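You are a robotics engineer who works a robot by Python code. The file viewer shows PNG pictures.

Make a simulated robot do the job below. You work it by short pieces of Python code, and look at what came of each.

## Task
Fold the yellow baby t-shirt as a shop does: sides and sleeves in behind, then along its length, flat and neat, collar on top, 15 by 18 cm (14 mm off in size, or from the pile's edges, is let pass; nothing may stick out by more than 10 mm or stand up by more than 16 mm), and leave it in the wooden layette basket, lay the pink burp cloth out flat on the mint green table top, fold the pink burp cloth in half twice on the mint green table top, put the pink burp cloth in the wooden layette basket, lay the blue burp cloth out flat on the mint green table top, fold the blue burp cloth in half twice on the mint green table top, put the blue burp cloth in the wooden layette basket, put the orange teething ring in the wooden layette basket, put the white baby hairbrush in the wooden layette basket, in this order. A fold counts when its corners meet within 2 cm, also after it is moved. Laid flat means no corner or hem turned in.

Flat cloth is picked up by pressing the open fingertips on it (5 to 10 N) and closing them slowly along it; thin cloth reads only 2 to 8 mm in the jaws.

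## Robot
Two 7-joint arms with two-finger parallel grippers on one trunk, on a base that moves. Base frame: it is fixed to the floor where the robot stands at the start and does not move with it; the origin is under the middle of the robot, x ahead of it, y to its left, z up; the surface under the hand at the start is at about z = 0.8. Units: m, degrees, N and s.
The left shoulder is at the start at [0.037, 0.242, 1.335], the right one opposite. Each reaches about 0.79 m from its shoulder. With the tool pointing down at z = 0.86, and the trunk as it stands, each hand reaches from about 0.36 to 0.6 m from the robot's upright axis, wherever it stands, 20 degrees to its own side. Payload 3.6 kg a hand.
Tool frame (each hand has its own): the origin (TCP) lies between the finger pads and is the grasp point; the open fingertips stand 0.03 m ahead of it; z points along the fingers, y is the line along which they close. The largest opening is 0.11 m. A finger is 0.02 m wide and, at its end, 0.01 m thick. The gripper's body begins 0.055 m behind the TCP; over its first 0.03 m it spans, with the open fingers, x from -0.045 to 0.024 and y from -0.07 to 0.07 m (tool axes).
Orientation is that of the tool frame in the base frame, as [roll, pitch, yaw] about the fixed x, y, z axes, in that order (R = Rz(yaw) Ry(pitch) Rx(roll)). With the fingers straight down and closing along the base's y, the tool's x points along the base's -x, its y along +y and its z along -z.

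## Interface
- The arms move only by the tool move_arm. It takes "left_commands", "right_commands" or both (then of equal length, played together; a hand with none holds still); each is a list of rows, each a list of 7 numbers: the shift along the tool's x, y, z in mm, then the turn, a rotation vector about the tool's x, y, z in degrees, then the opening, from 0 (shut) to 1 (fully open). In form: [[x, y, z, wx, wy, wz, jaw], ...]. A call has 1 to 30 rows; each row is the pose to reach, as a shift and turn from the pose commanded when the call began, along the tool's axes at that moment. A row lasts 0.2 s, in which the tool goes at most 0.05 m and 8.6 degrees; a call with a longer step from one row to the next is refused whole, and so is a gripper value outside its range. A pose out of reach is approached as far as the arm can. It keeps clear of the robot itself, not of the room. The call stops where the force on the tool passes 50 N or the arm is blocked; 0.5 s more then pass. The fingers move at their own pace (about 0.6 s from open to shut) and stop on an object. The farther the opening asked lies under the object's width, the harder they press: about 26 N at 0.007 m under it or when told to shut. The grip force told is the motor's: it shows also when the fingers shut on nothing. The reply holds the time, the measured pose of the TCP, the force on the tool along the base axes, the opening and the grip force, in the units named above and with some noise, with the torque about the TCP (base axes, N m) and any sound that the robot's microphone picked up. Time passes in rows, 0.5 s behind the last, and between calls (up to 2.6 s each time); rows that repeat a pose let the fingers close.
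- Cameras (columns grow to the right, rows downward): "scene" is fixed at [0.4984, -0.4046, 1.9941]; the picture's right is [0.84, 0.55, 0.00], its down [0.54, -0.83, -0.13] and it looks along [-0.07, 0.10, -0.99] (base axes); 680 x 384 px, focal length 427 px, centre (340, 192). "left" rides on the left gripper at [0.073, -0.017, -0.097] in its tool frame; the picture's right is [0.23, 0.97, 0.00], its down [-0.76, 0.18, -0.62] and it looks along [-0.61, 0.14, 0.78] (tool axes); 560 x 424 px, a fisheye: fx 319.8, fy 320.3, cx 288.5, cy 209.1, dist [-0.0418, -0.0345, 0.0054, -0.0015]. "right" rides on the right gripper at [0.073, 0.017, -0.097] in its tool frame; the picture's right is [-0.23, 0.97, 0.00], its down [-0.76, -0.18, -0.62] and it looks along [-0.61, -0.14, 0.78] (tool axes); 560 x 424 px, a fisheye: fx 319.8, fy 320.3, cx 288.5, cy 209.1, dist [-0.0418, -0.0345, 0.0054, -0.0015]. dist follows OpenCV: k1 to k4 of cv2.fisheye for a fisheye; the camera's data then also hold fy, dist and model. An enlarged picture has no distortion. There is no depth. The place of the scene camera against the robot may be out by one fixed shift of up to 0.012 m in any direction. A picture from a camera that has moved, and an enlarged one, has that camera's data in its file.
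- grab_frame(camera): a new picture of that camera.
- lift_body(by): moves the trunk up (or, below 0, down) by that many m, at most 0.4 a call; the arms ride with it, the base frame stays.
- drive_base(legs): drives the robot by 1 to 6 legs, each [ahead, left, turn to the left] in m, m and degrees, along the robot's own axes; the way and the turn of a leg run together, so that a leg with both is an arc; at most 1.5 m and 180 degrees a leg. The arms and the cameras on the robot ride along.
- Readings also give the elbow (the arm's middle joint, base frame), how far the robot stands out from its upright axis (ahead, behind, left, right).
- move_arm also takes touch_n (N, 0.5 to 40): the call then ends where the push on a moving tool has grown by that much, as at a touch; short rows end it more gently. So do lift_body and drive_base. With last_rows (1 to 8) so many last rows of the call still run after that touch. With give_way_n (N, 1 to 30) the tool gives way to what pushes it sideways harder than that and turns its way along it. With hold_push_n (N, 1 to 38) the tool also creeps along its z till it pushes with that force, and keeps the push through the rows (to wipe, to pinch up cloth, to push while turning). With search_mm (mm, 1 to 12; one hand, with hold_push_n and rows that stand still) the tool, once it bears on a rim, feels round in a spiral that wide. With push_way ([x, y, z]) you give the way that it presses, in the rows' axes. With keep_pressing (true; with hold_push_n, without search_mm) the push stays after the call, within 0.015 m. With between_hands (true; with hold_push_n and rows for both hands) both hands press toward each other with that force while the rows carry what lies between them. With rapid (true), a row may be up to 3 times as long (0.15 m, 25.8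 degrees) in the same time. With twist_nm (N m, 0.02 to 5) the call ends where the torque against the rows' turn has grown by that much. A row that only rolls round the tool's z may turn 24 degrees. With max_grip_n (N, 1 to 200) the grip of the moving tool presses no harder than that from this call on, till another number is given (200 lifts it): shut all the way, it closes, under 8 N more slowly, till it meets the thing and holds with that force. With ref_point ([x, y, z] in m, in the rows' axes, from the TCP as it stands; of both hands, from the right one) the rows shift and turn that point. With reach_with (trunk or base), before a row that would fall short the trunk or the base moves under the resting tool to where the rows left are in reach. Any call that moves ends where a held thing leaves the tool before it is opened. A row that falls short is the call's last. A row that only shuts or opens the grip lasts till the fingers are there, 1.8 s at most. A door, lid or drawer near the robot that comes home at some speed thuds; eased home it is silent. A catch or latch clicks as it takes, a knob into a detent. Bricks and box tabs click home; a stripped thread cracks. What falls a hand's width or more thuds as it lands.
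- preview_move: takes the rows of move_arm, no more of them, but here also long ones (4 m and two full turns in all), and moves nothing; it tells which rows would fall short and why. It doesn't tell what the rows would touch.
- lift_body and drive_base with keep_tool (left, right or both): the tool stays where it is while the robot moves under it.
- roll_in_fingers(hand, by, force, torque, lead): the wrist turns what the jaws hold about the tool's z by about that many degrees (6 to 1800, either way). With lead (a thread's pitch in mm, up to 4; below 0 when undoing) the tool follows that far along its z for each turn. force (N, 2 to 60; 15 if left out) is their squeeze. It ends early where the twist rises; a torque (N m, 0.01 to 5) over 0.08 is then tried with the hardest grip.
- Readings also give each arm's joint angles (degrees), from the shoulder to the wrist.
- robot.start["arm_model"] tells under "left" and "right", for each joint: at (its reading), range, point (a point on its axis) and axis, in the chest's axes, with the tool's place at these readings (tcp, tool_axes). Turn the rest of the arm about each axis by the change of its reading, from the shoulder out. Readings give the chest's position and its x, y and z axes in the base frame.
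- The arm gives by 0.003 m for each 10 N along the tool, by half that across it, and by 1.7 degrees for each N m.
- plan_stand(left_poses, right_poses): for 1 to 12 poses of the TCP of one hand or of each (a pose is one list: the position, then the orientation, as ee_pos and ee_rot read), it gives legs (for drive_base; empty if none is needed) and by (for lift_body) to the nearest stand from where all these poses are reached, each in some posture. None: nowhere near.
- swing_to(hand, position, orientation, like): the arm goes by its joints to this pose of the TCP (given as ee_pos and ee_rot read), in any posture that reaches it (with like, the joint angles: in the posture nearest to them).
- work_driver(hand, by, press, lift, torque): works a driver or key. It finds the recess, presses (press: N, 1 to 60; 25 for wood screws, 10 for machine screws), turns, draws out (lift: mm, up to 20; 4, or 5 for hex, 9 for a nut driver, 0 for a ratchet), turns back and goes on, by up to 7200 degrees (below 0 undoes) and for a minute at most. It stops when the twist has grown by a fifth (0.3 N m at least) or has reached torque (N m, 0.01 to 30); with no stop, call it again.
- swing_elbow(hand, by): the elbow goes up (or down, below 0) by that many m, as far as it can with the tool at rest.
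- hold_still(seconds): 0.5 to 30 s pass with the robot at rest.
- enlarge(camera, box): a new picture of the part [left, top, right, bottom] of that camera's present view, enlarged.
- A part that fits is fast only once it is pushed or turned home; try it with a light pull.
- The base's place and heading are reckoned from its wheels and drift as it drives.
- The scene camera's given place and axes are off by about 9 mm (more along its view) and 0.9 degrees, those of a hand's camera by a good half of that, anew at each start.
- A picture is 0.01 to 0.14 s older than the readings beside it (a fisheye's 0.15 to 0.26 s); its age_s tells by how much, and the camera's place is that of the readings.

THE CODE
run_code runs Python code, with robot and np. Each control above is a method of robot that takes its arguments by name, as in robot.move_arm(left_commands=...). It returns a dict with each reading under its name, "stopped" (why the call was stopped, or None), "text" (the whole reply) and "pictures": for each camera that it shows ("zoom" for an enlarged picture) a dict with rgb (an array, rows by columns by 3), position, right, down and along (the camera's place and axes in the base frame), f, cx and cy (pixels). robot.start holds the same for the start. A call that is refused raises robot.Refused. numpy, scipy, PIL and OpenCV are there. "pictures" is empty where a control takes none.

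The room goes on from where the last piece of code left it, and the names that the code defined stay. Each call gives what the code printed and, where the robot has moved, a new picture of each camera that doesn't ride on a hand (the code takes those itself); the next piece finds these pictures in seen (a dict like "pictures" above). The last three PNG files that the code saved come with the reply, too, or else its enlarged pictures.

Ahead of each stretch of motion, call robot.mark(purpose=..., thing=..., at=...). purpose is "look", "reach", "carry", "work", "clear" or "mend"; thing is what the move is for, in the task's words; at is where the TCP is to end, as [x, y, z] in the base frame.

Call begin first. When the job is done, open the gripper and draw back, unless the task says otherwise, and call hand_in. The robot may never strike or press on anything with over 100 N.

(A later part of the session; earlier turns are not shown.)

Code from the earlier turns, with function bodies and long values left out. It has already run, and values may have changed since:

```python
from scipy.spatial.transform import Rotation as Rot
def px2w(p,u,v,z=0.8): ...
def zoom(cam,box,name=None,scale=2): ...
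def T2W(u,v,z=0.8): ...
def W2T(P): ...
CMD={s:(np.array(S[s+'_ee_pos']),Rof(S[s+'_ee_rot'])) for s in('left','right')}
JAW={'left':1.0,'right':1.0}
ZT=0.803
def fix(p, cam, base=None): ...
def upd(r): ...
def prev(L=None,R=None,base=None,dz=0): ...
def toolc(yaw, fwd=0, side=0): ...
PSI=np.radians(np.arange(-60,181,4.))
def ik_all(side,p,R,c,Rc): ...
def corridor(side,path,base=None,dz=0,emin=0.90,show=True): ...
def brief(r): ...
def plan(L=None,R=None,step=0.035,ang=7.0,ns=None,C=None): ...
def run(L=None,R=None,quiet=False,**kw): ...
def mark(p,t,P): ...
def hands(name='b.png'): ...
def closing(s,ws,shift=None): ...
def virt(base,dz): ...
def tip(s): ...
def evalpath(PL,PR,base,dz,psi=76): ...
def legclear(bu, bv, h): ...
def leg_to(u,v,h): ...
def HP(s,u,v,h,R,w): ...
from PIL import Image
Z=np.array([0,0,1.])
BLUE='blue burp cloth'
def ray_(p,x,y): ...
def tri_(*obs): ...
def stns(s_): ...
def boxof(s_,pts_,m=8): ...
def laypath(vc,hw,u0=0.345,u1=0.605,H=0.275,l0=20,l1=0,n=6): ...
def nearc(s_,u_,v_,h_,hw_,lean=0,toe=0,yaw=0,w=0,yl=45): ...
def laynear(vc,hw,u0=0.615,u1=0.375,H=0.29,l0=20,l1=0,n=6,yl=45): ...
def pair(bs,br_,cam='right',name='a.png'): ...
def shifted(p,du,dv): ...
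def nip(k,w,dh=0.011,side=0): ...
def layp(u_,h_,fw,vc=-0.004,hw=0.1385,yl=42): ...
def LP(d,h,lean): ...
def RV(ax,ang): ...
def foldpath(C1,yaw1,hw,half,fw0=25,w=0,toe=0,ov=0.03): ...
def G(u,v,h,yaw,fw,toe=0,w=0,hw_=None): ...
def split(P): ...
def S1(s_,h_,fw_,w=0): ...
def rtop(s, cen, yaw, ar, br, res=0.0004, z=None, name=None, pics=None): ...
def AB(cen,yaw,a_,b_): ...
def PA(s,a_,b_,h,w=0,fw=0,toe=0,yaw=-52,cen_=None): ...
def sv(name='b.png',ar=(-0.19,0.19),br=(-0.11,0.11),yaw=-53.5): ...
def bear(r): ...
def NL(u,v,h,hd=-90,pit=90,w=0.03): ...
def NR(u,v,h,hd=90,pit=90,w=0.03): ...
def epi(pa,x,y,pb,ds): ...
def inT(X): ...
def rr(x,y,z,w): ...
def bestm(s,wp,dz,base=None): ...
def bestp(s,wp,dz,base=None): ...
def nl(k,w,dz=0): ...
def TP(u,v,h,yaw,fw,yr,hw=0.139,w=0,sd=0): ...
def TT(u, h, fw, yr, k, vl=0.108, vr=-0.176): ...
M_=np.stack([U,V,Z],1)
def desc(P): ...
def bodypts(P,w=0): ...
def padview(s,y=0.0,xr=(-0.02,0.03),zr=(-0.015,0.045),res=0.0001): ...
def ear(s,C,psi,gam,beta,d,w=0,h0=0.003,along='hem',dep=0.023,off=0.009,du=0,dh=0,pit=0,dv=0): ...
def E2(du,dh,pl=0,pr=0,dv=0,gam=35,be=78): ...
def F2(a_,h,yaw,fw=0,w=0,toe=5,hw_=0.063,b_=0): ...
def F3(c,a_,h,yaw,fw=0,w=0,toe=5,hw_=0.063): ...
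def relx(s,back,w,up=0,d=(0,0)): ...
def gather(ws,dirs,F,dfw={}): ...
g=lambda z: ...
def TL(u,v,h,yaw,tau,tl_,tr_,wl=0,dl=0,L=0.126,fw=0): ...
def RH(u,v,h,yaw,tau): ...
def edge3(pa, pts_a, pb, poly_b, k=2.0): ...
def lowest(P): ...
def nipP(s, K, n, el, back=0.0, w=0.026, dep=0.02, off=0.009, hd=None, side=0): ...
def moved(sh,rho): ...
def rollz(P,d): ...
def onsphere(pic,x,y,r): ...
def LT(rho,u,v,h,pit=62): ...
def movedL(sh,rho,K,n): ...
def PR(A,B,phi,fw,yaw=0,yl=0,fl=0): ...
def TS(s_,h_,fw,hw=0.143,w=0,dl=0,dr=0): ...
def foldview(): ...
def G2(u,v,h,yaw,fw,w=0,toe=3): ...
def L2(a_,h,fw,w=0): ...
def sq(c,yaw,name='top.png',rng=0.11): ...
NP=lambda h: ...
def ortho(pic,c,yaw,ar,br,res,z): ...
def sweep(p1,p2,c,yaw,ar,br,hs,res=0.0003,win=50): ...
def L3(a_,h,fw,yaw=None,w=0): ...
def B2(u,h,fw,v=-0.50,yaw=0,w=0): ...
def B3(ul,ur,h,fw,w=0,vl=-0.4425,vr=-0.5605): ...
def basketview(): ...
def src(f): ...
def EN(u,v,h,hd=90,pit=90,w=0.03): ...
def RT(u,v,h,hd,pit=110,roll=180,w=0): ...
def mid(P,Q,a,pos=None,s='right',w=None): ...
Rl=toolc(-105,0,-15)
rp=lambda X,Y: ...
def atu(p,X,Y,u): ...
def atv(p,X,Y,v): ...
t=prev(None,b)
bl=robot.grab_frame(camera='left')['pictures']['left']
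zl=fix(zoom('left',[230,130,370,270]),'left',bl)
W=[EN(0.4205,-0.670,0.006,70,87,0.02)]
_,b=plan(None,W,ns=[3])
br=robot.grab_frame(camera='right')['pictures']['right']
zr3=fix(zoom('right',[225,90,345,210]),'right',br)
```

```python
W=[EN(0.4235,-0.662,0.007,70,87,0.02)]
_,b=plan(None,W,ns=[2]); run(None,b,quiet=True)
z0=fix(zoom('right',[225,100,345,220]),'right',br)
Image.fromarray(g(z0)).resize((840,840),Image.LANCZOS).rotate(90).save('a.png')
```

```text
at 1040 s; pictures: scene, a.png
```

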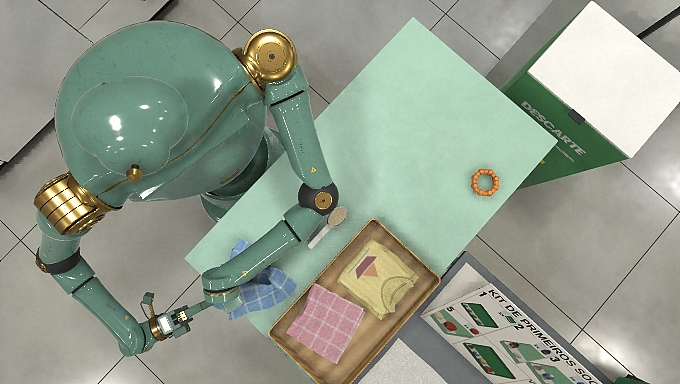

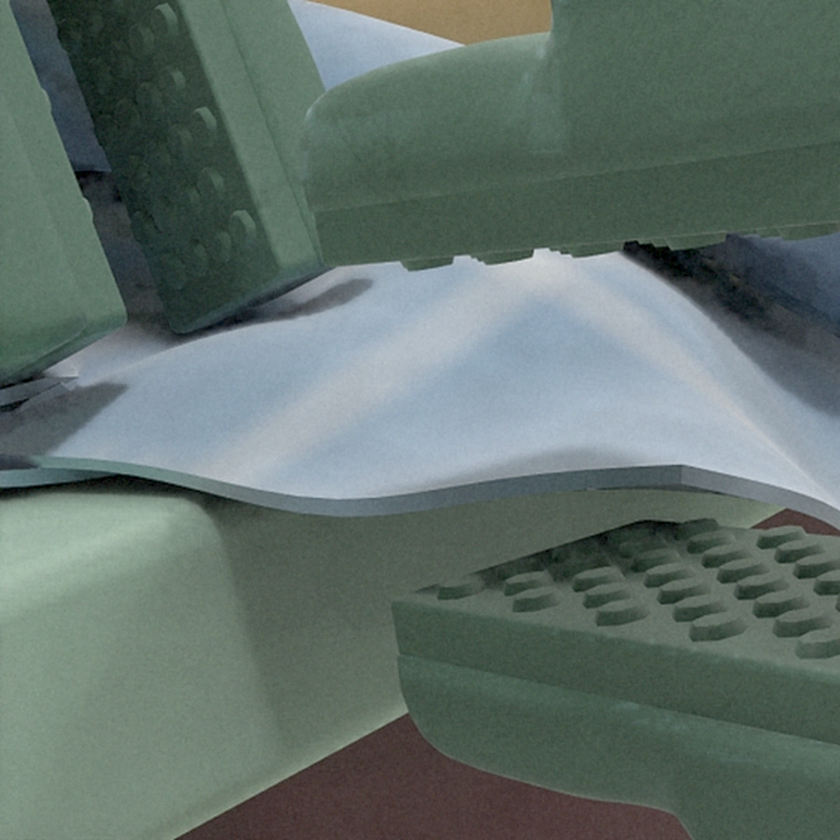

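```python
run(None,closing('right',[0.010,0,0])); z1=zoom('right',[225,100,345,220]); Image.fromarray(g(z1)).resize((840,840),Image.LANCZOS).rotate(90).save('a.png')
W_up=[RT(0.435,-0.655,0.04,66,75,82),RT(0.455,-0.64,0.11,52,48,45),RT(0.48,-0.62,0.17,25,30,-25),RT(0.51,-0.60,0.24,5,36,-105),RT(0.55,-0.58,0.33,-8,62,-165),RT(0.60,-0.55,0.42,-15,92,-180),RT(0.63,-0.53,0.46,-18,105,-180)]
corridor('right',W_up,emin=0.8); _,b=plan(None,W_up); print(len(b),prev(None,W_up))
print([round(float(np.degrees(Rot.from_matrix(x[1].T@y[1]).magnitude()))) for x,y in zip([CMD['right']]+W_up,W_up)])
```

```text
t 1041.3 stopped: None
 left: tip uvh [ 0.438  -0.6225  0.0031] F [-0.2, 0.2, 1.6] w 0.0115 g 0.0 q [ 76 -12 -88  80  90 -93  22] elbow [ 0.46 -0.28  1.02]
 right: tip uvh [ 0.4232 -0.662   0.0028] F [-3.4, -0.8, 3.1] w 0.0018 g 26.2 q [ -2  41  -3  91 158 -90  13] elbow [ 0.08 -0.82  0.91]
 base [ 0.084 -0.372] -9.0 chest z 1.1451
  ["right joints allow a turn about the tool's z of: [160.0, -240.0]"]
 b- psi   -8.. 120 best   24 m 30 q=[   0   22   19  108  134 -108   41] | b+ psi   -4.. 120 best   96 m 36 q=[ 17  76 -44 108 -31  49 132] |
 b- psi    0..  96 best    4 m  9 q=[  16   11   20  135  126 -150   69] | b+ psi   16..  96 best   20 m  9 q=[  12   24   15  135 -152  124  150] |
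 b- psi   36.. 116 best   36 m  3 q=[  44   33  -16  141  127 -158   68] | b+ psi   56.. 116 best   56 m  3 q=[  53   50  -31  141 -157  123  145] |
 b- psi   56.. 136 best   56 m  5 q=[  71   37  -38  139  126 -155   20] | b+ psi   72.. 136 best   72 m  5 q=[  86   47  -55  139 -159  127   96] |
 b- none (q4=141) | b+ none (q4=141) |
 b- psi   12.. 164 best   24 m 12 q=[  55  -10  -34  132    2 -115 -125] | b+ psi   12.. 124 best   24 m 12 q=[ 55 -10 -34 132 106 115 -21] |
 b- psi   16.. 176 best   44 m 22 q=[  66    1  -45  122   -5 -107 -109] | b+ psi   16.. 144 best   44 m 22 q=[ 66   1 -45 122 107 107   2] |
43 right hand would fall short: row 3, 4, 5, 6, 7 (row 3: the arm would meet the other arm; short by 0.028 m and 20.0 degrees; another posture of the arm reaches the last pose; with reach_with the robot looks for a place from which the rows are in reach)
[14, 42, 54, 64, 58, 33, 13]
at 1041 s; pictures: scene, a.png
```

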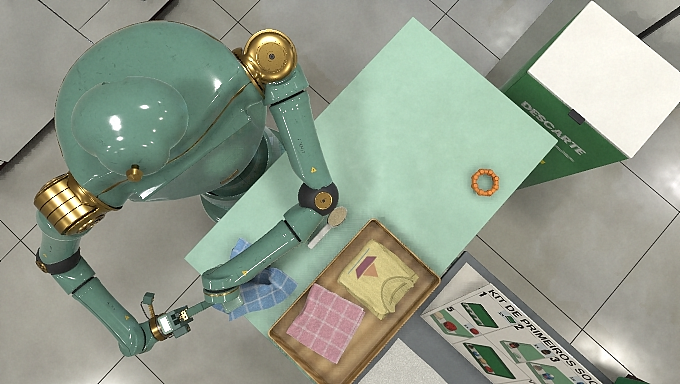

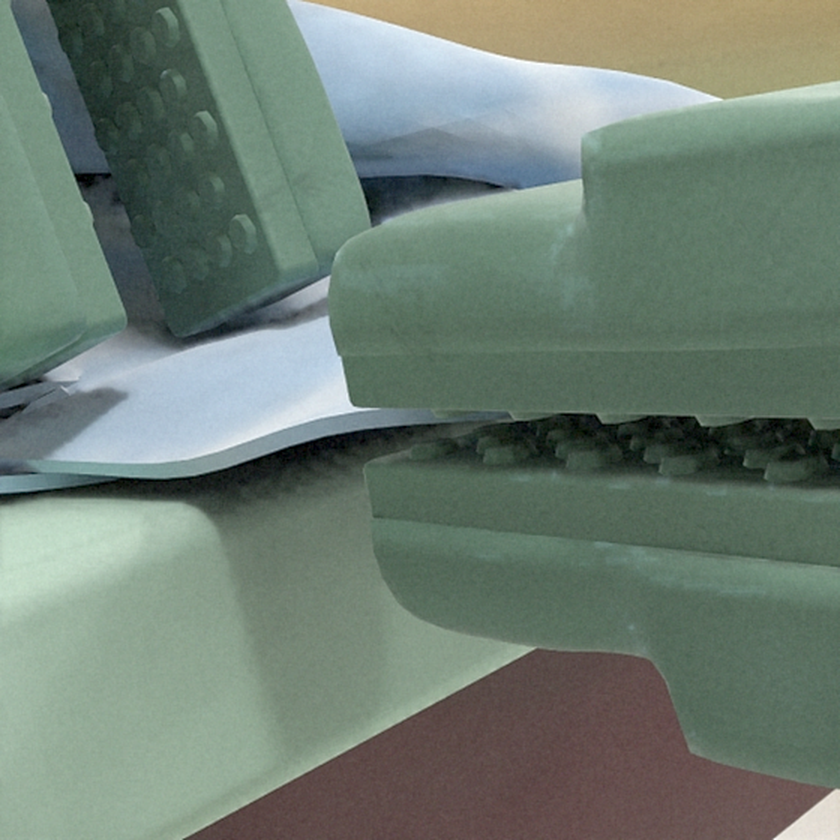

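```python
WA=[RT(0.428,-0.66,0.02,68,84,88),RT(0.445,-0.655,0.055,60,62,65),RT(0.465,-0.635,0.085,45,35,25)]
LA=[HP('left',0.438,-0.60,0.055,Rl,0.014),HP('left',0.45,-0.51,0.105,toolc(-90,4,-22),0.02),NL(0.49,-0.40,0.14,-75,35,0.026)]
a,b=plan(LA,WA); print(len(a),prev(a,b),evalpath(a,b,None,0)); corridor('right',WA,emin=0.8)
Pk=(WA[-1][0]+0.07*Z,WA[-1][1],0)
for f in(0,0.33,0.66,1):
    bs_=(0.084*(1-f),-0.372+0.307*f,-9*(1-f)); corridor('right',[Pk],bs_,0.07,emin=0.8)
WB=[RT(0.475,-0.62,0.21,5,28,-50),RT(0.485,-0.60,0.28,-25,42,-130),RT(0.49,-0.585,0.38,-40,72,-175),RT(0.50,-0.55,0.49,-38,98,-180),RT(0.54,-0.36,0.52,-28,106,-180),RT(0.60,-0.14,0.49,-20,110,-180)]
corridor('right',WB,(0,-0.065,0),0.07,emin=0.8)
print([round(float(np.degrees(Rot.from_matrix(x[1].T@y[1]).magnitude()))) for x,y in zip([Pk]+WB,WB)])
```

```text
13 every row is in reach (3, np.float64(0.029), 85, np.float64(0.083))
 b- psi   -8.. 132 best   20 m 20 q=[   1   18   21   97  144 -116   41] | b+ psi   -8.. 132 best   96 m 47 q=[ 19  70 -49  97 -27  63 122] |
 b- psi   -8.. 100 best    0 m 24 q=[   9    5   30  120  128 -140   55] | b+ psi    0.. 108 best   16 m 24 q=[   3   17   23  120 -137  116  145] |
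 b- psi   12.. 108 best   12 m  8 q=[  19   15    7  136  114 -152   62] | b+ psi   36.. 108 best   40 m  8 q=[  18   40   -5  136 -155  113  157] |
 b- psi    8.. 108 best   12 m 11 q=[  18   15    6  133  111 -151   60] | b+ psi    8.. 108 best   44 m 11 q=[  19   43   -9  133 -151  108  160] |
 b- psi    8..  96 best   20 m 26 q=[  18   29   18  118  114 -138   41] | b+ psi   28..  96 best   48 m 26 q=[  12   52    7  118 -136  102  146] |
 b- psi    8..  92 best   36 m 46 q=[  15   48   20   98  115 -117   17] | b+ psi   24..  92 best   56 m 41 q=[   8   62   13   98 -121   96  131] |
 b- psi   -4.. 100 best   36 m 46 q=[  25   57   18   69  118 -118   -2] | b+ psi   -4.. 100 best   92 m 62 q=[ 64  85 -68  69 -75  76 110] |
 b- psi  -60.. 180 best   40 m 48 q=[  19   59   20   96  101 -115  -22] | b+ psi  -60.. 180 best   76 m 46 q=[  -9   83   22   96 -118   80  105] |
 b- psi  -60.. 180 best   20 m 29 q=[  30   42   24  115   81 -135  -64] | b+ psi  -60.. 180 best  -44 m 22 q=[ 62   0  51 115 101 142 -48] |
 b- psi  -36..  80 best  -24 m 13 q=[  48    1   33  131   17 -109 -155] | b+ psi  -56..  56 best  -36 m 13 q=[ 55  -8  39 131 126 103 -53] |
 b- psi  -44..  88 best  -12 m 10 q=[  45    6   22  134    8  -84 -162] | b+ psi  -44..  88 best  -36 m 10 q=[ 55 -12  34 134 144  76 -51] |
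 b- psi  -12.. 132 best   -4 m 11 q=[  44  -10   -4  133  -18  -74 -157] | b+ psi  -12.. 132 best   -4 m 11 q=[ 44 -10  -4 133 121  74 -18] |
 b- psi    8.. 168 best   76 m 36 q=[  84   13  -74  104    9 -126  -66] | b+ psi    8.. 152 best   76 m 36 q=[ 84  13 -74 104 100 126  25] |
[46, 59, 48, 27, 13, 9]
at 1041 s; pictures: scene
```

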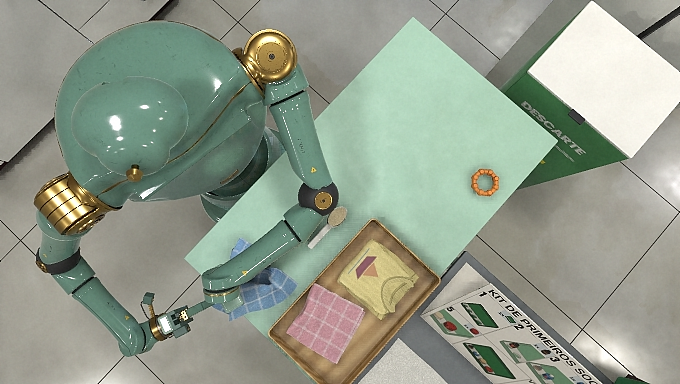

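```python
WB=[RT(0.48,-0.625,0.21,5,28,-50),RT(0.50,-0.625,0.29,-22,42,-125),RT(0.525,-0.62,0.39,-35,64,-165),RT(0.54,-0.59,0.50,-40,82,-180),RT(0.58,-0.37,0.53,-30,90,-180),RT(0.61,-0.14,0.49,-20,110,-180)]
corridor('right',WB,(0,-0.065,0),0.07,emin=0.8)
_,c,Rc=virt((0,-0.065,0),0.07)
for P in WB:
    q,E=ik_all('right',P[0],P[1],c,Rc); print([np.round(q[0,np.argmin(abs(np.degrees(PSI)-ps))]).astype(int).tolist() for ps in(20,50,76)])
print(leg_to(0,-0.065,0),[round(legclear(0.084*(1-f),-0.372+0.307*f,-9*(1-f)),3) for f in(0,0.5,1)])
```

```text
b- psi  -60.. 180 best   44 m 50 q=[  19   62   18   94  101 -110  -24] | b+ psi  -60.. 180 best   80 m 50 q=[ -10   86   20   94 -113   76  106] |
 b- psi  -60.. 180 best   24 m 36 q=[  31   48   22  108   81 -126  -67] | b+ psi  -60.. 180 best   76 m 26 q=[ -29   86   47  108 -138   79   73] |
 b- psi  -48..  80 best  -24 m 28 q=[  57   10   34  116   28 -119 -141] | b+ psi  -60..  28 best  -32 m 28 q=[ 61   5  38 116 124 117 -48] |
 b- psi  -60..  88 best   -4 m 26 q=[  59   20   16  118   20 -109 -143] | b+ psi  -60..  56 best  -24 m 26 q=[ 65   5  26 118 126 101 -46] |
 b- psi  -12.. 136 best   12 m 23 q=[  62    3  -11  121    2 -110 -133] | b+ psi  -12.. 100 best   12 m 23 q=[ 62   3 -11 121 111 110 -24] |
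 b- psi    8.. 164 best   80 m 37 q=[  87   14  -77  102   13 -126  -62] | b+ psi    8.. 148 best   80 m 37 q=[ 87  14 -77 102 103 126  28] |
[[30, 46, 26, 94, 98, -134, -20], [18, 64, 16, 94, 102, -106, -24], [-1, 83, 14, 94, 108, -80, -31]]
[[33, 46, 23, 108, 80, -129, -68], [20, 66, 16, 108, 84, -105, -64], [-29, 86, 47, 108, 86, -79, -62]]
[[41, 43, 15, 116, 54, -119, -103], [34, 66, 5, 116, 62, -106, -87], [76, 88, -53, 116, 64, -87, -74]]
[[55, 40, 4, 118, 34, -113, -120], [58, 62, -14, 118, 47, -111, -96], [113, 79, -83, 118, 54, -100, -78]]
[[63, 9, -15, 121, 9, -116, -124], [74, 31, -34, 121, 34, -130, -91], [96, 46, -64, 121, 55, -133, -63]]
[[51, -12, -35, 102, -44, -76, -117], [65, 3, -53, 102, -21, -101, -95], [84, 13, -74, 102, 8, -123, -67]]
[-0.10770498161816862, 0.2998684364953759, 9.0] [np.float64(0.038), np.float64(0.169), np.float64(0.179)]
at 1041 s; pictures: none, as the robot has not moved
```

```python
a,b=plan(LA,WA); mark('carry',BLUE,b[-1][0]); r=run(a,b)
if not r['stopped'] and r['right_width']>0.001:
    mark('carry',BLUE,CMD['right'][0]+0.07*Z); r=upd(robot.lift_body(by=0.07)); brief(r)
    r=upd(robot.drive_base(legs=[leg_to(0,-0.065,0)],keep_tool='right')); brief(r)
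P_=hands('b.png')
```

```text
t 1044.5 stopped: None
 left: tip uvh [ 0.489  -0.4007  0.1355] F [0.3, -0.2, 0.0] w 0.0265 g 0.1 q [ 78  41 -71 135  91 -86  48] elbow [0.47 0.   1.05]
 right: tip uvh [ 0.4648 -0.6355  0.0819] F [-1.9, 0.2, 2.4] w 0.0018 g 26.0 q [ 25  60 -20 136  93 -87  48] elbow [ 0.15 -0.89  0.99]
 base [ 0.084 -0.372] -9.0 chest z 1.1454
  ["left joints allow a turn about the tool's z of: [220.0, -120.0]", "right joints allow a turn about the tool's z of: [120.0, -220.0]"]
t 1046.0 stopped: None
 left: tip uvh [ 0.4897 -0.4009  0.2041] F [0.2, 0.0, -0.1] w 0.0265 g 0.1 q [ 81  42 -78 130  91 -78  44] elbow [0.45 0.01 1.15]
 right: tip uvh [ 0.4656 -0.6346  0.151 ] F [-2.1, 0.3, 2.1] w 0.0018 g 26.0 q [ 40  68 -43 132  91 -73  46] elbow [ 0.15 -0.91  1.11]
 base [ 0.084 -0.372] -9.0 chest z 1.2152
t 1052.8 stopped: None
 left: tip uvh [ 0.4033 -0.0292  0.2053] F [0.1, 0.0, 0.1] w 0.0265 g 0.0 q [ 81  42 -78 130  91 -78  44] elbow [0.3  0.37 1.15]
 right: tip uvh [ 0.462  -0.6347  0.1516] F [-1.9, 0.2, 2.2] w 0.0018 g 26.2 q [ 36  81 -33  68 141 -82 -22] elbow [ 0.11 -0.61  1.17]
 base [-0.005 -0.062] 0.1 chest z 1.2152
at 1053 s; pictures: scene, b.png
```

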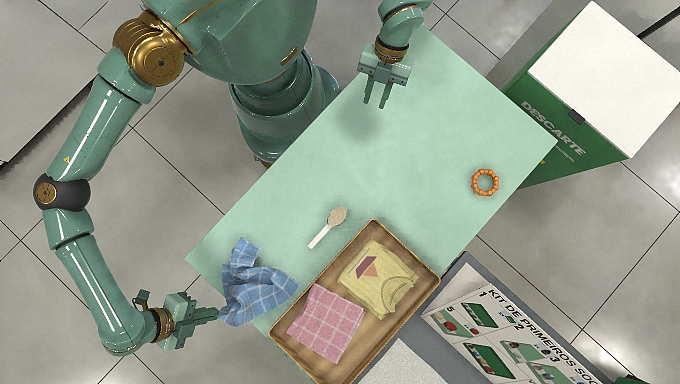

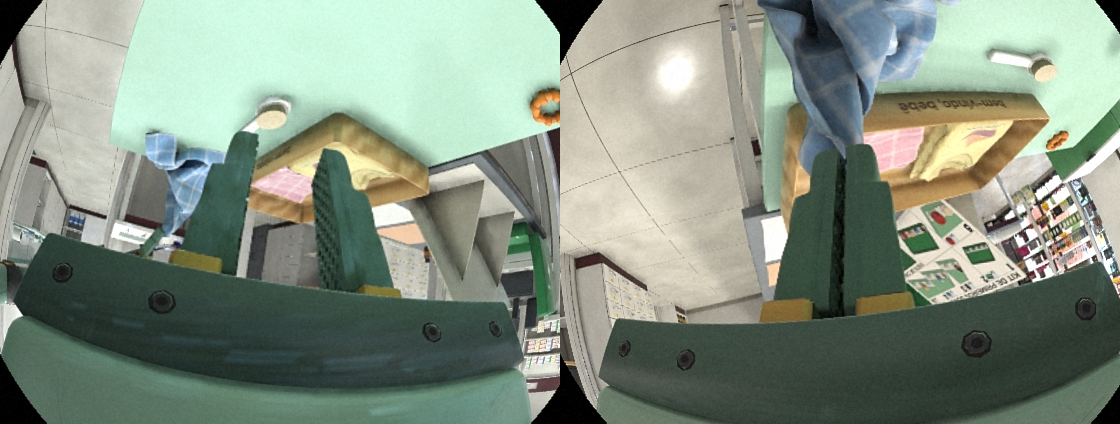

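```python
WB=[RT(0.478,-0.625,0.21,5,28,-50),RT(0.497,-0.622,0.29,-22,42,-125),RT(0.52,-0.615,0.39,-35,64,-165),RT(0.535,-0.595,0.52,-40,82,-180),RT(0.565,-0.37,0.545,-30,88,-180),RT(0.60,-0.15,0.51,-22,105,-180),RT(0.61,-0.105,0.495,-20,110,-180)]
_,b1=plan(None,WB[:3],ang=7.5,step=0.03)
C2={'left':CMD['left'],'right':WB[2][:2]}
LB=[NL(0.415,-0.015,0.205,-64,42,0.028),NL(0.46,0.015,0.20,-60,62,0.028),NL(0.505,0.03,0.19,-56,79,0.028),NL(0.51,0.03,0.188,-55,82,0.028)]
a2,b2=plan(LB,WB[3:],ns=[5,8,8,4],C=C2)
t=prev(None,WB); print(len(b1),t,evalpath(a2,b2,None,0)); print(prev([LB[0]]*3+LB,WB))
if t.startswith('every'):
    mark('carry',BLUE,WB[-1][0]); r=run(None,b1)
    t=prev(a2,b2); print(t)
    if t.startswith('every') and not r['stopped']: r=run(a2,b2)
P_=hands('b.png')
```

```text
21 every row is in reach (13, np.float64(0.141), 95, np.float64(0.13))
every row is in reach
t 1057.6 stopped: None
 left: tip uvh [ 0.4035 -0.0292  0.2053] F [-0.1, -0.2, -0.1] w 0.0265 g 0.0 q [ 81  42 -78 130  91 -78  44] elbow [0.3  0.37 1.15]
 right: tip uvh [ 0.5201 -0.615   0.3872] F [-2.6, 0.6, -0.5] w 0.0018 g 26.4 q [ 45  84 -20 116  64 -91 -76] elbow [ 0.1  -0.61  1.2 ]
 base [-0.005 -0.062] 0.1 chest z 1.2152
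  ["right joints allow a turn about the tool's z of: [360.0, -90.0]"]
every row is in reach
t 1063.5 stopped: None
 left: tip uvh [0.5105 0.0302 0.1825] F [0.3, 0.1, -0.5] w 0.0265 g 0.0 q [ 52  56 -72 113  64   2  -5] elbow [0.2  0.43 1.08]
 right: tip uvh [ 0.6121 -0.1048  0.4902] F [-3.6, 0.0, -0.2] w 0.0018 g 25.6 q [  86    7  -76   95    9 -124  -65] elbow [ 0.37 -0.31  1.16]
 base [-0.005 -0.062] 0.1 chest z 1.2155
  ["left joints allow a turn about the tool's z of: [360.0, -200.0]", "right joints allow a turn about the tool's z of: [270.0, -160.0]"]
at 1064 s; pictures: scene, b.png
```

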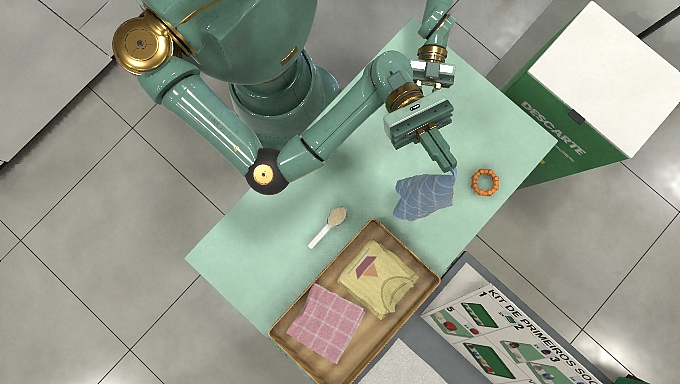

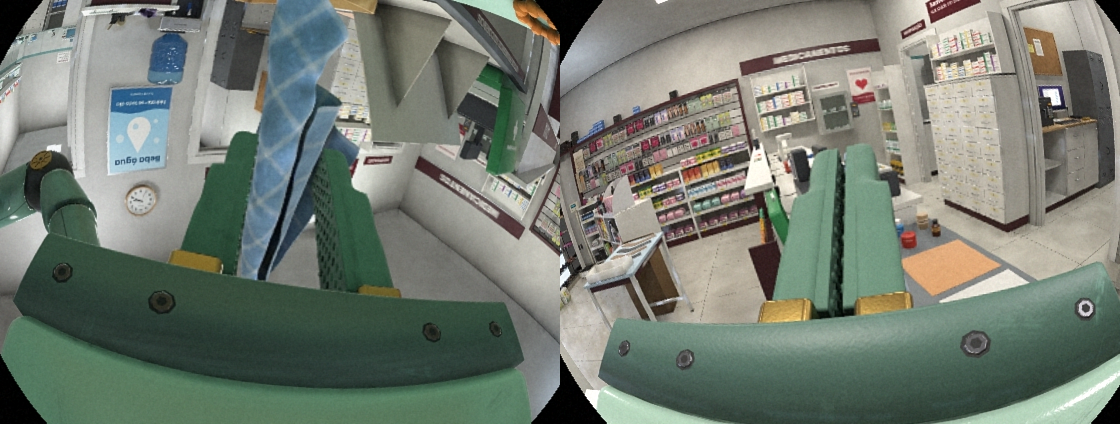

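```python
bl=robot.grab_frame(camera='left')['pictures']['left']; bs=robot.grab_frame(camera='scene')['pictures']['scene']
zl1=fix(zoom('left',[160,0,440,280]),'left',bl); zs1=shifted(fix(zoom('scene',[375,145,485,235]),'scene',bs),0.004,-0.003)
Image.fromarray(g(zl1)).resize((1120,1120),Image.LANCZOS).rotate(180).save('a.png'); Image.fromarray(zs1['rgb']).resize((zs1['rgb'].shape[1]*2,zs1['rgb'].shape[0]*2),Image.LANCZOS).save('top.png'); print(zs1['rgb'].shape,zl1['rgb'].shape)
```

```text
(384, 680, 3) (560, 560, 3)
at 1067 s; pictures: a.png, top.png
```

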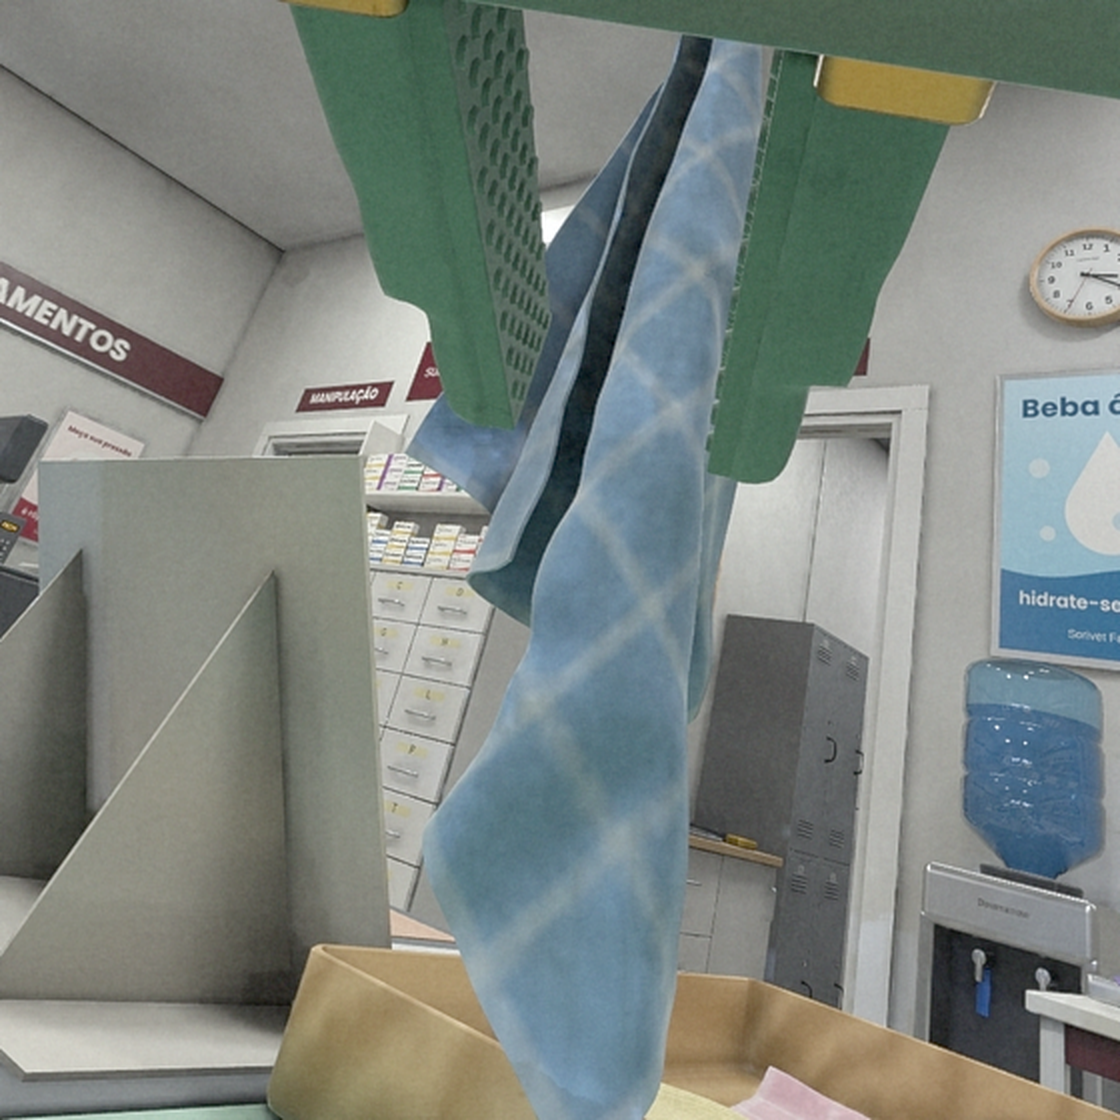

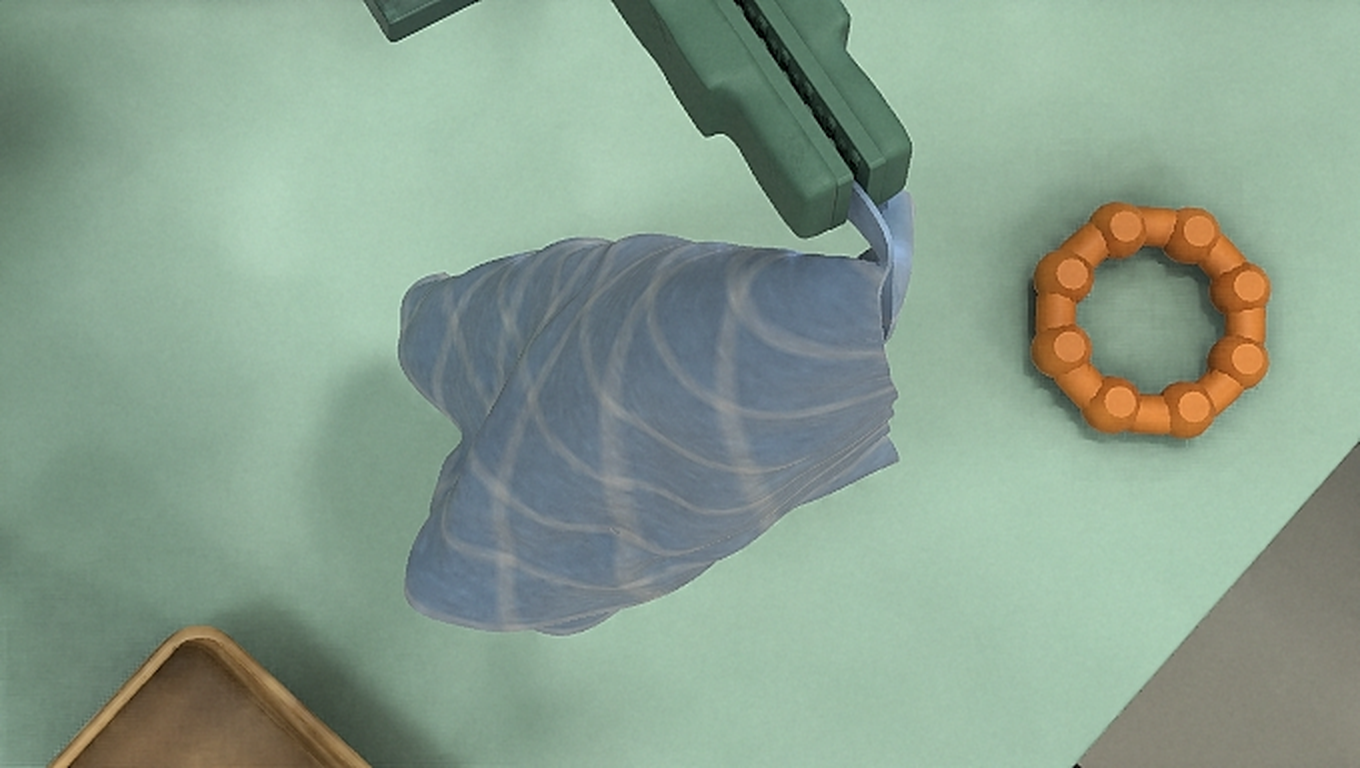

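```python
bl=robot.grab_frame(camera='left')['pictures']['left']; bs=robot.grab_frame(camera='scene')['pictures']['scene']
zl2=fix(zoom('left',[245,85,355,195]),'left',bl); zl3=fix(zoom('left',[250,170,360,280]),'left',bl)
zs2=shifted(fix(zoom('scene',[430,160,475,210]),'scene',bs),0.004,-0.003)
gg=lambda z,p=0.55:np.clip((z['rgb']/255.)**p*255,0,255).astype(np.uint8)
Image.fromarray(gg(zl2)).resize((1120,1120),Image.LANCZOS).rotate(180).save('a.png'); Image.fromarray(gg(zl3)).resize((1120,1120),Image.LANCZOS).rotate(180).save('b.png')
Image.fromarray(zs2['rgb']).resize((1360,768),Image.LANCZOS).save('top.png')
r180=lambda X,Y:((1120-X)/2,(1120-Y)/2)
print(tri_((zl1,*r180(408,452)),(zs1,449,230)))
```

```text
(array([ 0.6849, -0.0653,  0.2148]), np.float64(0.0007))
at 1070 s; pictures: a.png, b.png, top.png
```

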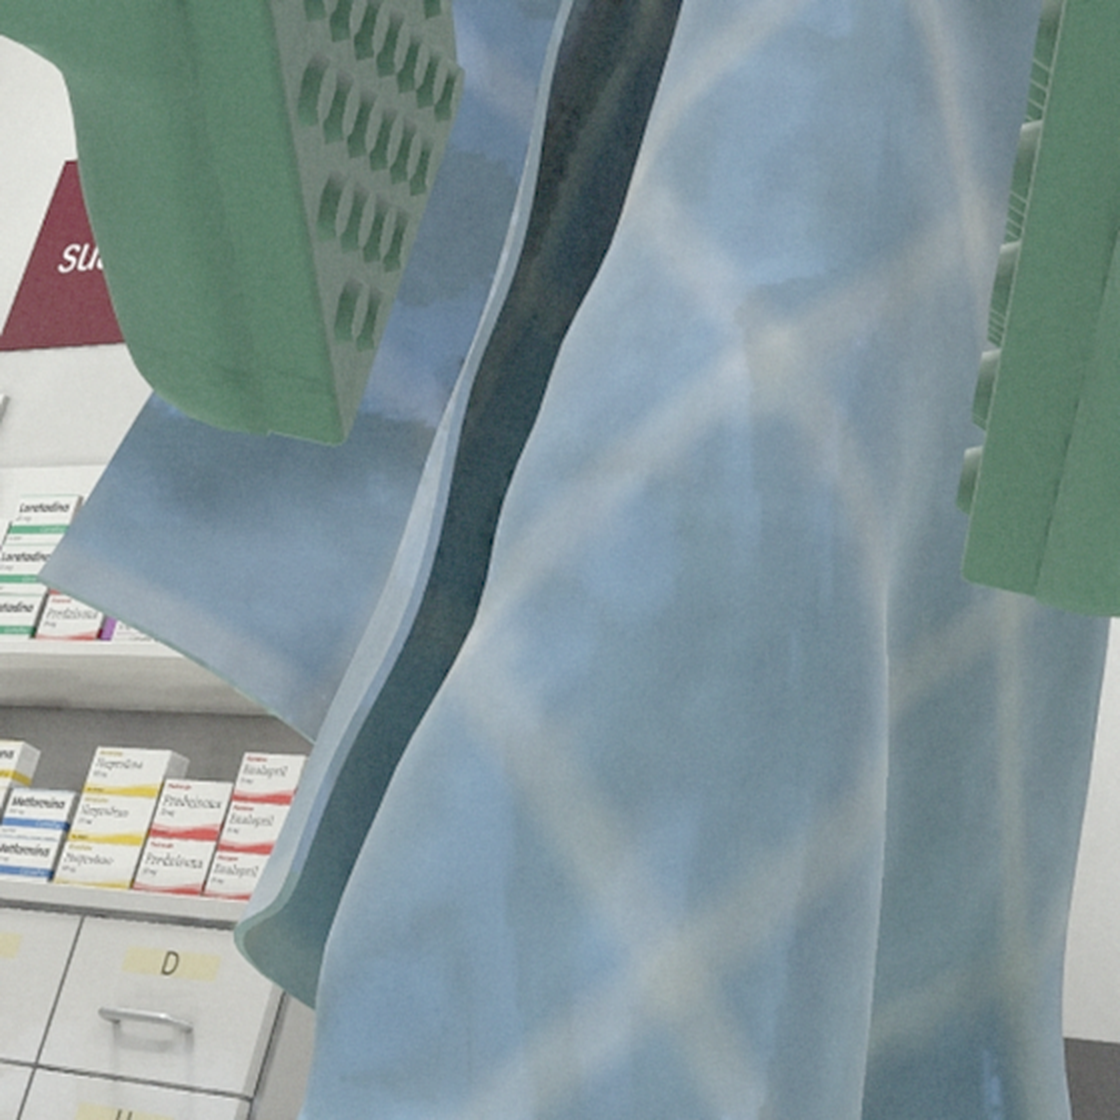

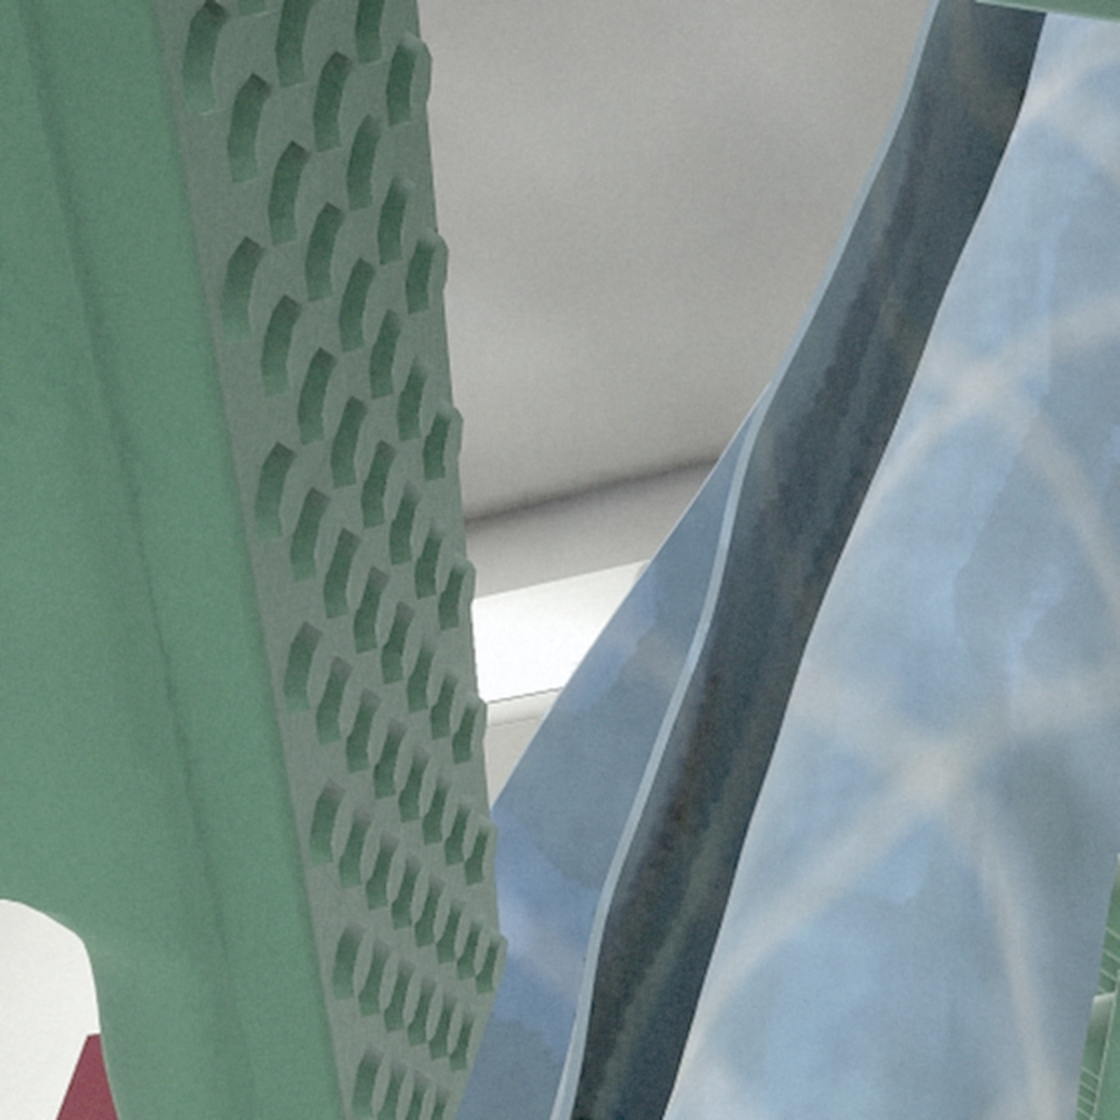

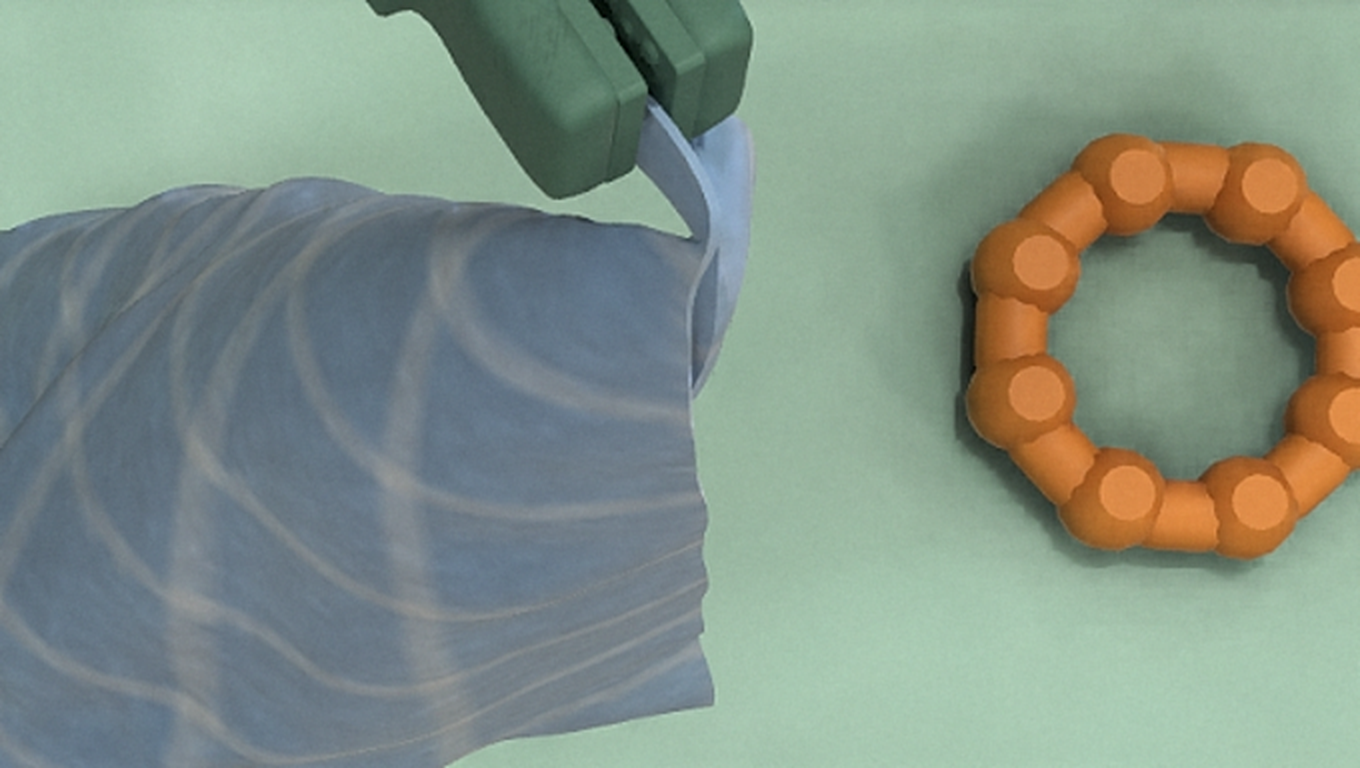

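```python
pR,RR=CMD['right']; A3=pR+RR@np.array([0.008,0,0.03-0.02]); print('A',np.round(W2T(A3)-[0,0,ZT],4),'D dist',np.linalg.norm(T2W(0.6849,-0.0653,ZT+0.2148)-A3))
o,d=ray_(zl2,*r180(298,890)); print('cam',np.round(W2T(o)-[0,0,ZT],3),np.round(M_.T@d,3))
for k in np.arange(0.2,0.31,0.015): X=o+d*k; print(round(k,3),np.round(W2T(X)-[0,0,ZT],4),round(np.linalg.norm(X-A3),4))
# outline of the lobes in the scene picture, taken at likely heights
for (x,y),h in(((410,590),0.16),((400,330),0.10),((560,635),0.18),((462,430),0.13),((440,275),0.08)):
    print((x,y),np.round(W2T(px2w(zs1,x/2,y/2,ZT+h)),3))
```

```text
A [ 0.5919 -0.0974  0.4909] D dist 0.29312281263410805
cam [0.419 0.134 0.13 ] [ 0.71  -0.685  0.164]
0.2 [ 0.5612 -0.0035  0.1633] 0.3422
0.215 [ 0.5718 -0.0138  0.1658] 0.3363
0.23 [ 0.5824 -0.0241  0.1683] 0.331
0.245 [ 0.5931 -0.0343  0.1707] 0.3263
0.26 [ 0.6037 -0.0446  0.1732] 0.3223
0.275 [ 0.6144 -0.0549  0.1757] 0.3189
0.29 [ 0.625  -0.0652  0.1781] 0.3162
0.305 [ 0.6357 -0.0755  0.1806] 0.3142
(410, 590) [ 0.615 -0.172  0.963]
(400, 330) [ 0.564 -0.107  0.903]
(560, 635) [ 0.652 -0.156  0.983]
(462, 430) [ 0.597 -0.123  0.933]
(440, 275) [ 0.562 -0.082  0.883]
at 1070 s; pictures: none, as the robot has not moved
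```

```python
L_=[NL(0.56,0.035,0.184,-66,82,0.026),NL(0.603,0.018,0.18,-77,82,0.026)]
a,_=plan(L_,None,ns=[3,3]); t=prev(a); print(t,evalpath(a,None,None,0),min(lowest(x) for x in a))
if t.startswith('every'):
    mark('reach',BLUE,a[-1][0]); run(a)
    bl=robot.grab_frame(camera='left')['pictures']['left']
    zl4=fix(zoom('left',[200,50,380,230]),'left',bl); Image.fromarray(gg(zl4,0.6)).resize((1120,1120),Image.LANCZOS).rotate(180).save('a.png')
```

```text
every row is in reach (6, 9, 65, np.float64(0.256)) 0.094
t 1071.8 stopped: None
 left: tip uvh [0.6029 0.0182 0.1758] F [0.5, 0.2, -0.4] w 0.0265 g 0.2 q [  92   32 -125   65   18   59   34] elbow [0.33 0.33 1.17]
 right: tip uvh [ 0.6124 -0.1048  0.4901] F [-3.8, -0.2, -0.3] w 0.0018 g 25.4 q [  86    7  -76   95    9 -124  -65] elbow [ 0.37 -0.31  1.16]
 base [-0.005 -0.062] 0.1 chest z 1.2154
  ["left joints allow a turn about the tool's z of: [240.0, -150.0]"]
at 1072 s; pictures: scene, a.png
```

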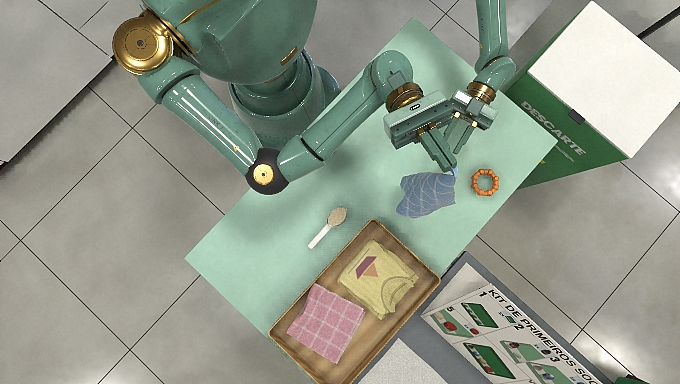

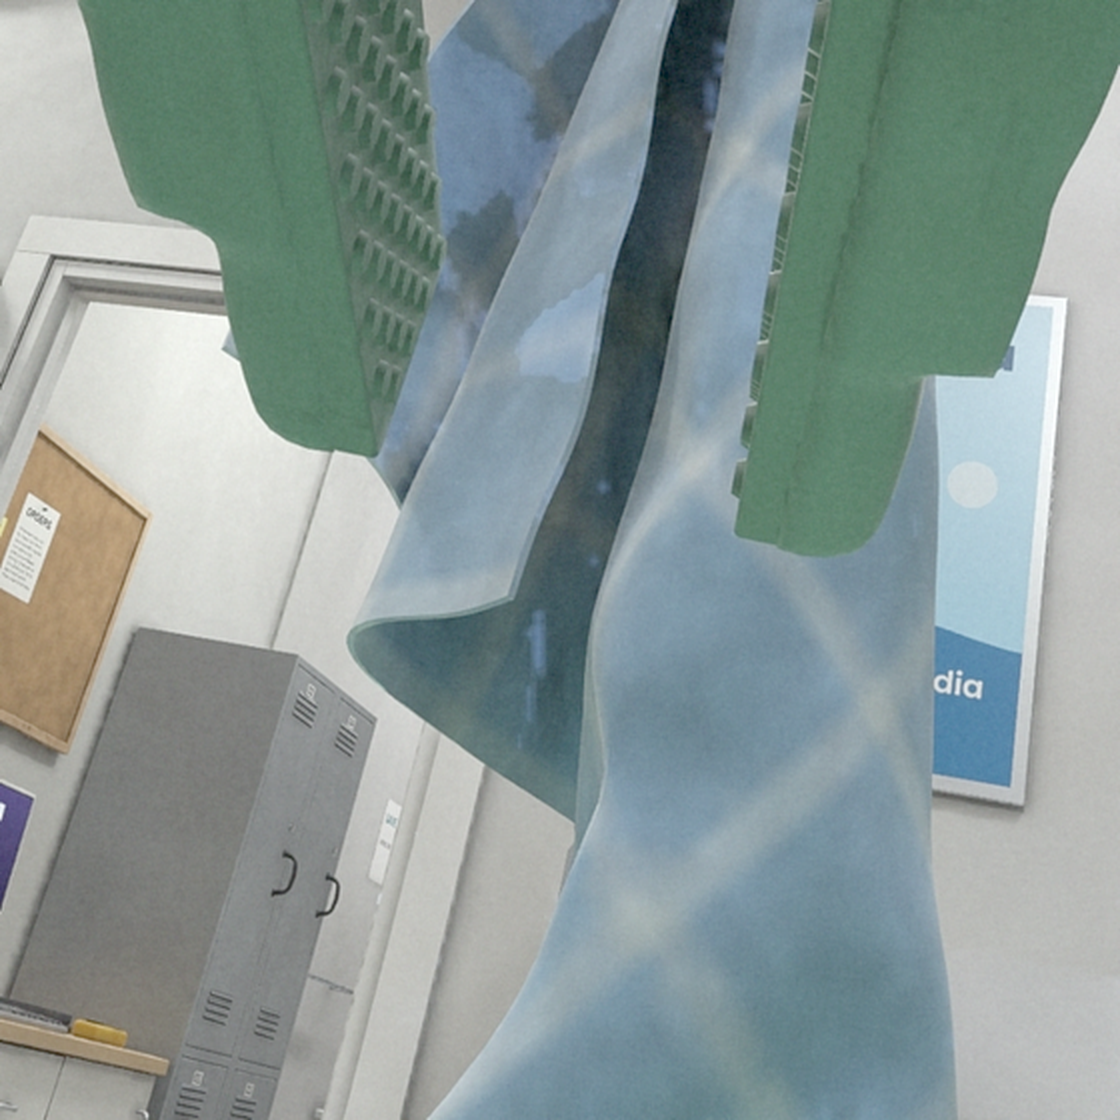

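```python
bl=robot.grab_frame(camera='left')['pictures']['left']
zl5=fix(zoom('left',[200,50,380,230]),'left',bl); Image.fromarray(gg(zl5,0.6)).resize((1120,1120),Image.LANCZOS).rotate(180).save('a.png')
print('B',tri_((zl2,*r180(298,888)),(zl4,*r180(513,598))))
print('D',tri_((zl2,*r180(40,578)),(zl4,*r180(222,350))))
print('cross1',tri_((zl2,*r180(770,340)),(zl4,*r180(690,455))),'cross2',tri_((zl2,*r180(680,965)),(zl4,*r180(875,705))),'cross3',tri_((zl1,*r180(530,705)),(zl4,*r180(640,920))))
fl=lambda pts:[(1120-x,1120-y) for x,y in pts]
print('BC',edge3(zl4,fl([(470,607),(420,614),(370,622),(350,638),(380,685),(450,738)]),zl2,fl([(298,888),(285,905),(262,914),(240,925),(235,940),(262,975),(315,1008)])))
print('hem',edge3(zl4,fl([(535,520),(580,420),(608,280),(640,170)]),zl2,fl([(298,888),(340,770),(410,630),(445,500),(470,390),(520,250),(545,100),(570,0)])))
```

```text
B (array([ 0.6388, -0.0779,  0.1831]), np.float64(0.0017))
D (array([ 0.6981, -0.0815,  0.216 ]), np.float64(0.0017))
cross1 (array([ 0.6264, -0.1153,  0.2391]), np.float64(0.0156)) cross2 (array([ 0.5879, -0.0753,  0.1776]), np.float64(0.0004)) cross3 (array([ 0.6131, -0.0789,  0.1472]), np.float64(0.0012))
BC [([0.649, -0.088, 0.185], 15), ([0.661, -0.1, 0.186], 1), ([0.672, -0.106, 0.185], 0), ([0.674, -0.105, 0.182], 1), ([0.672, -0.117, 0.178], 1), ([0.651, -0.099, 0.169], 58)]
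hem [([0.64, -0.082, 0.197], 2), ([0.637, -0.082, 0.213], 1), ([0.638, -0.082, 0.237], 2), ([0.637, -0.082, 0.257], 0)]
at 1072 s; pictures: a.png
```

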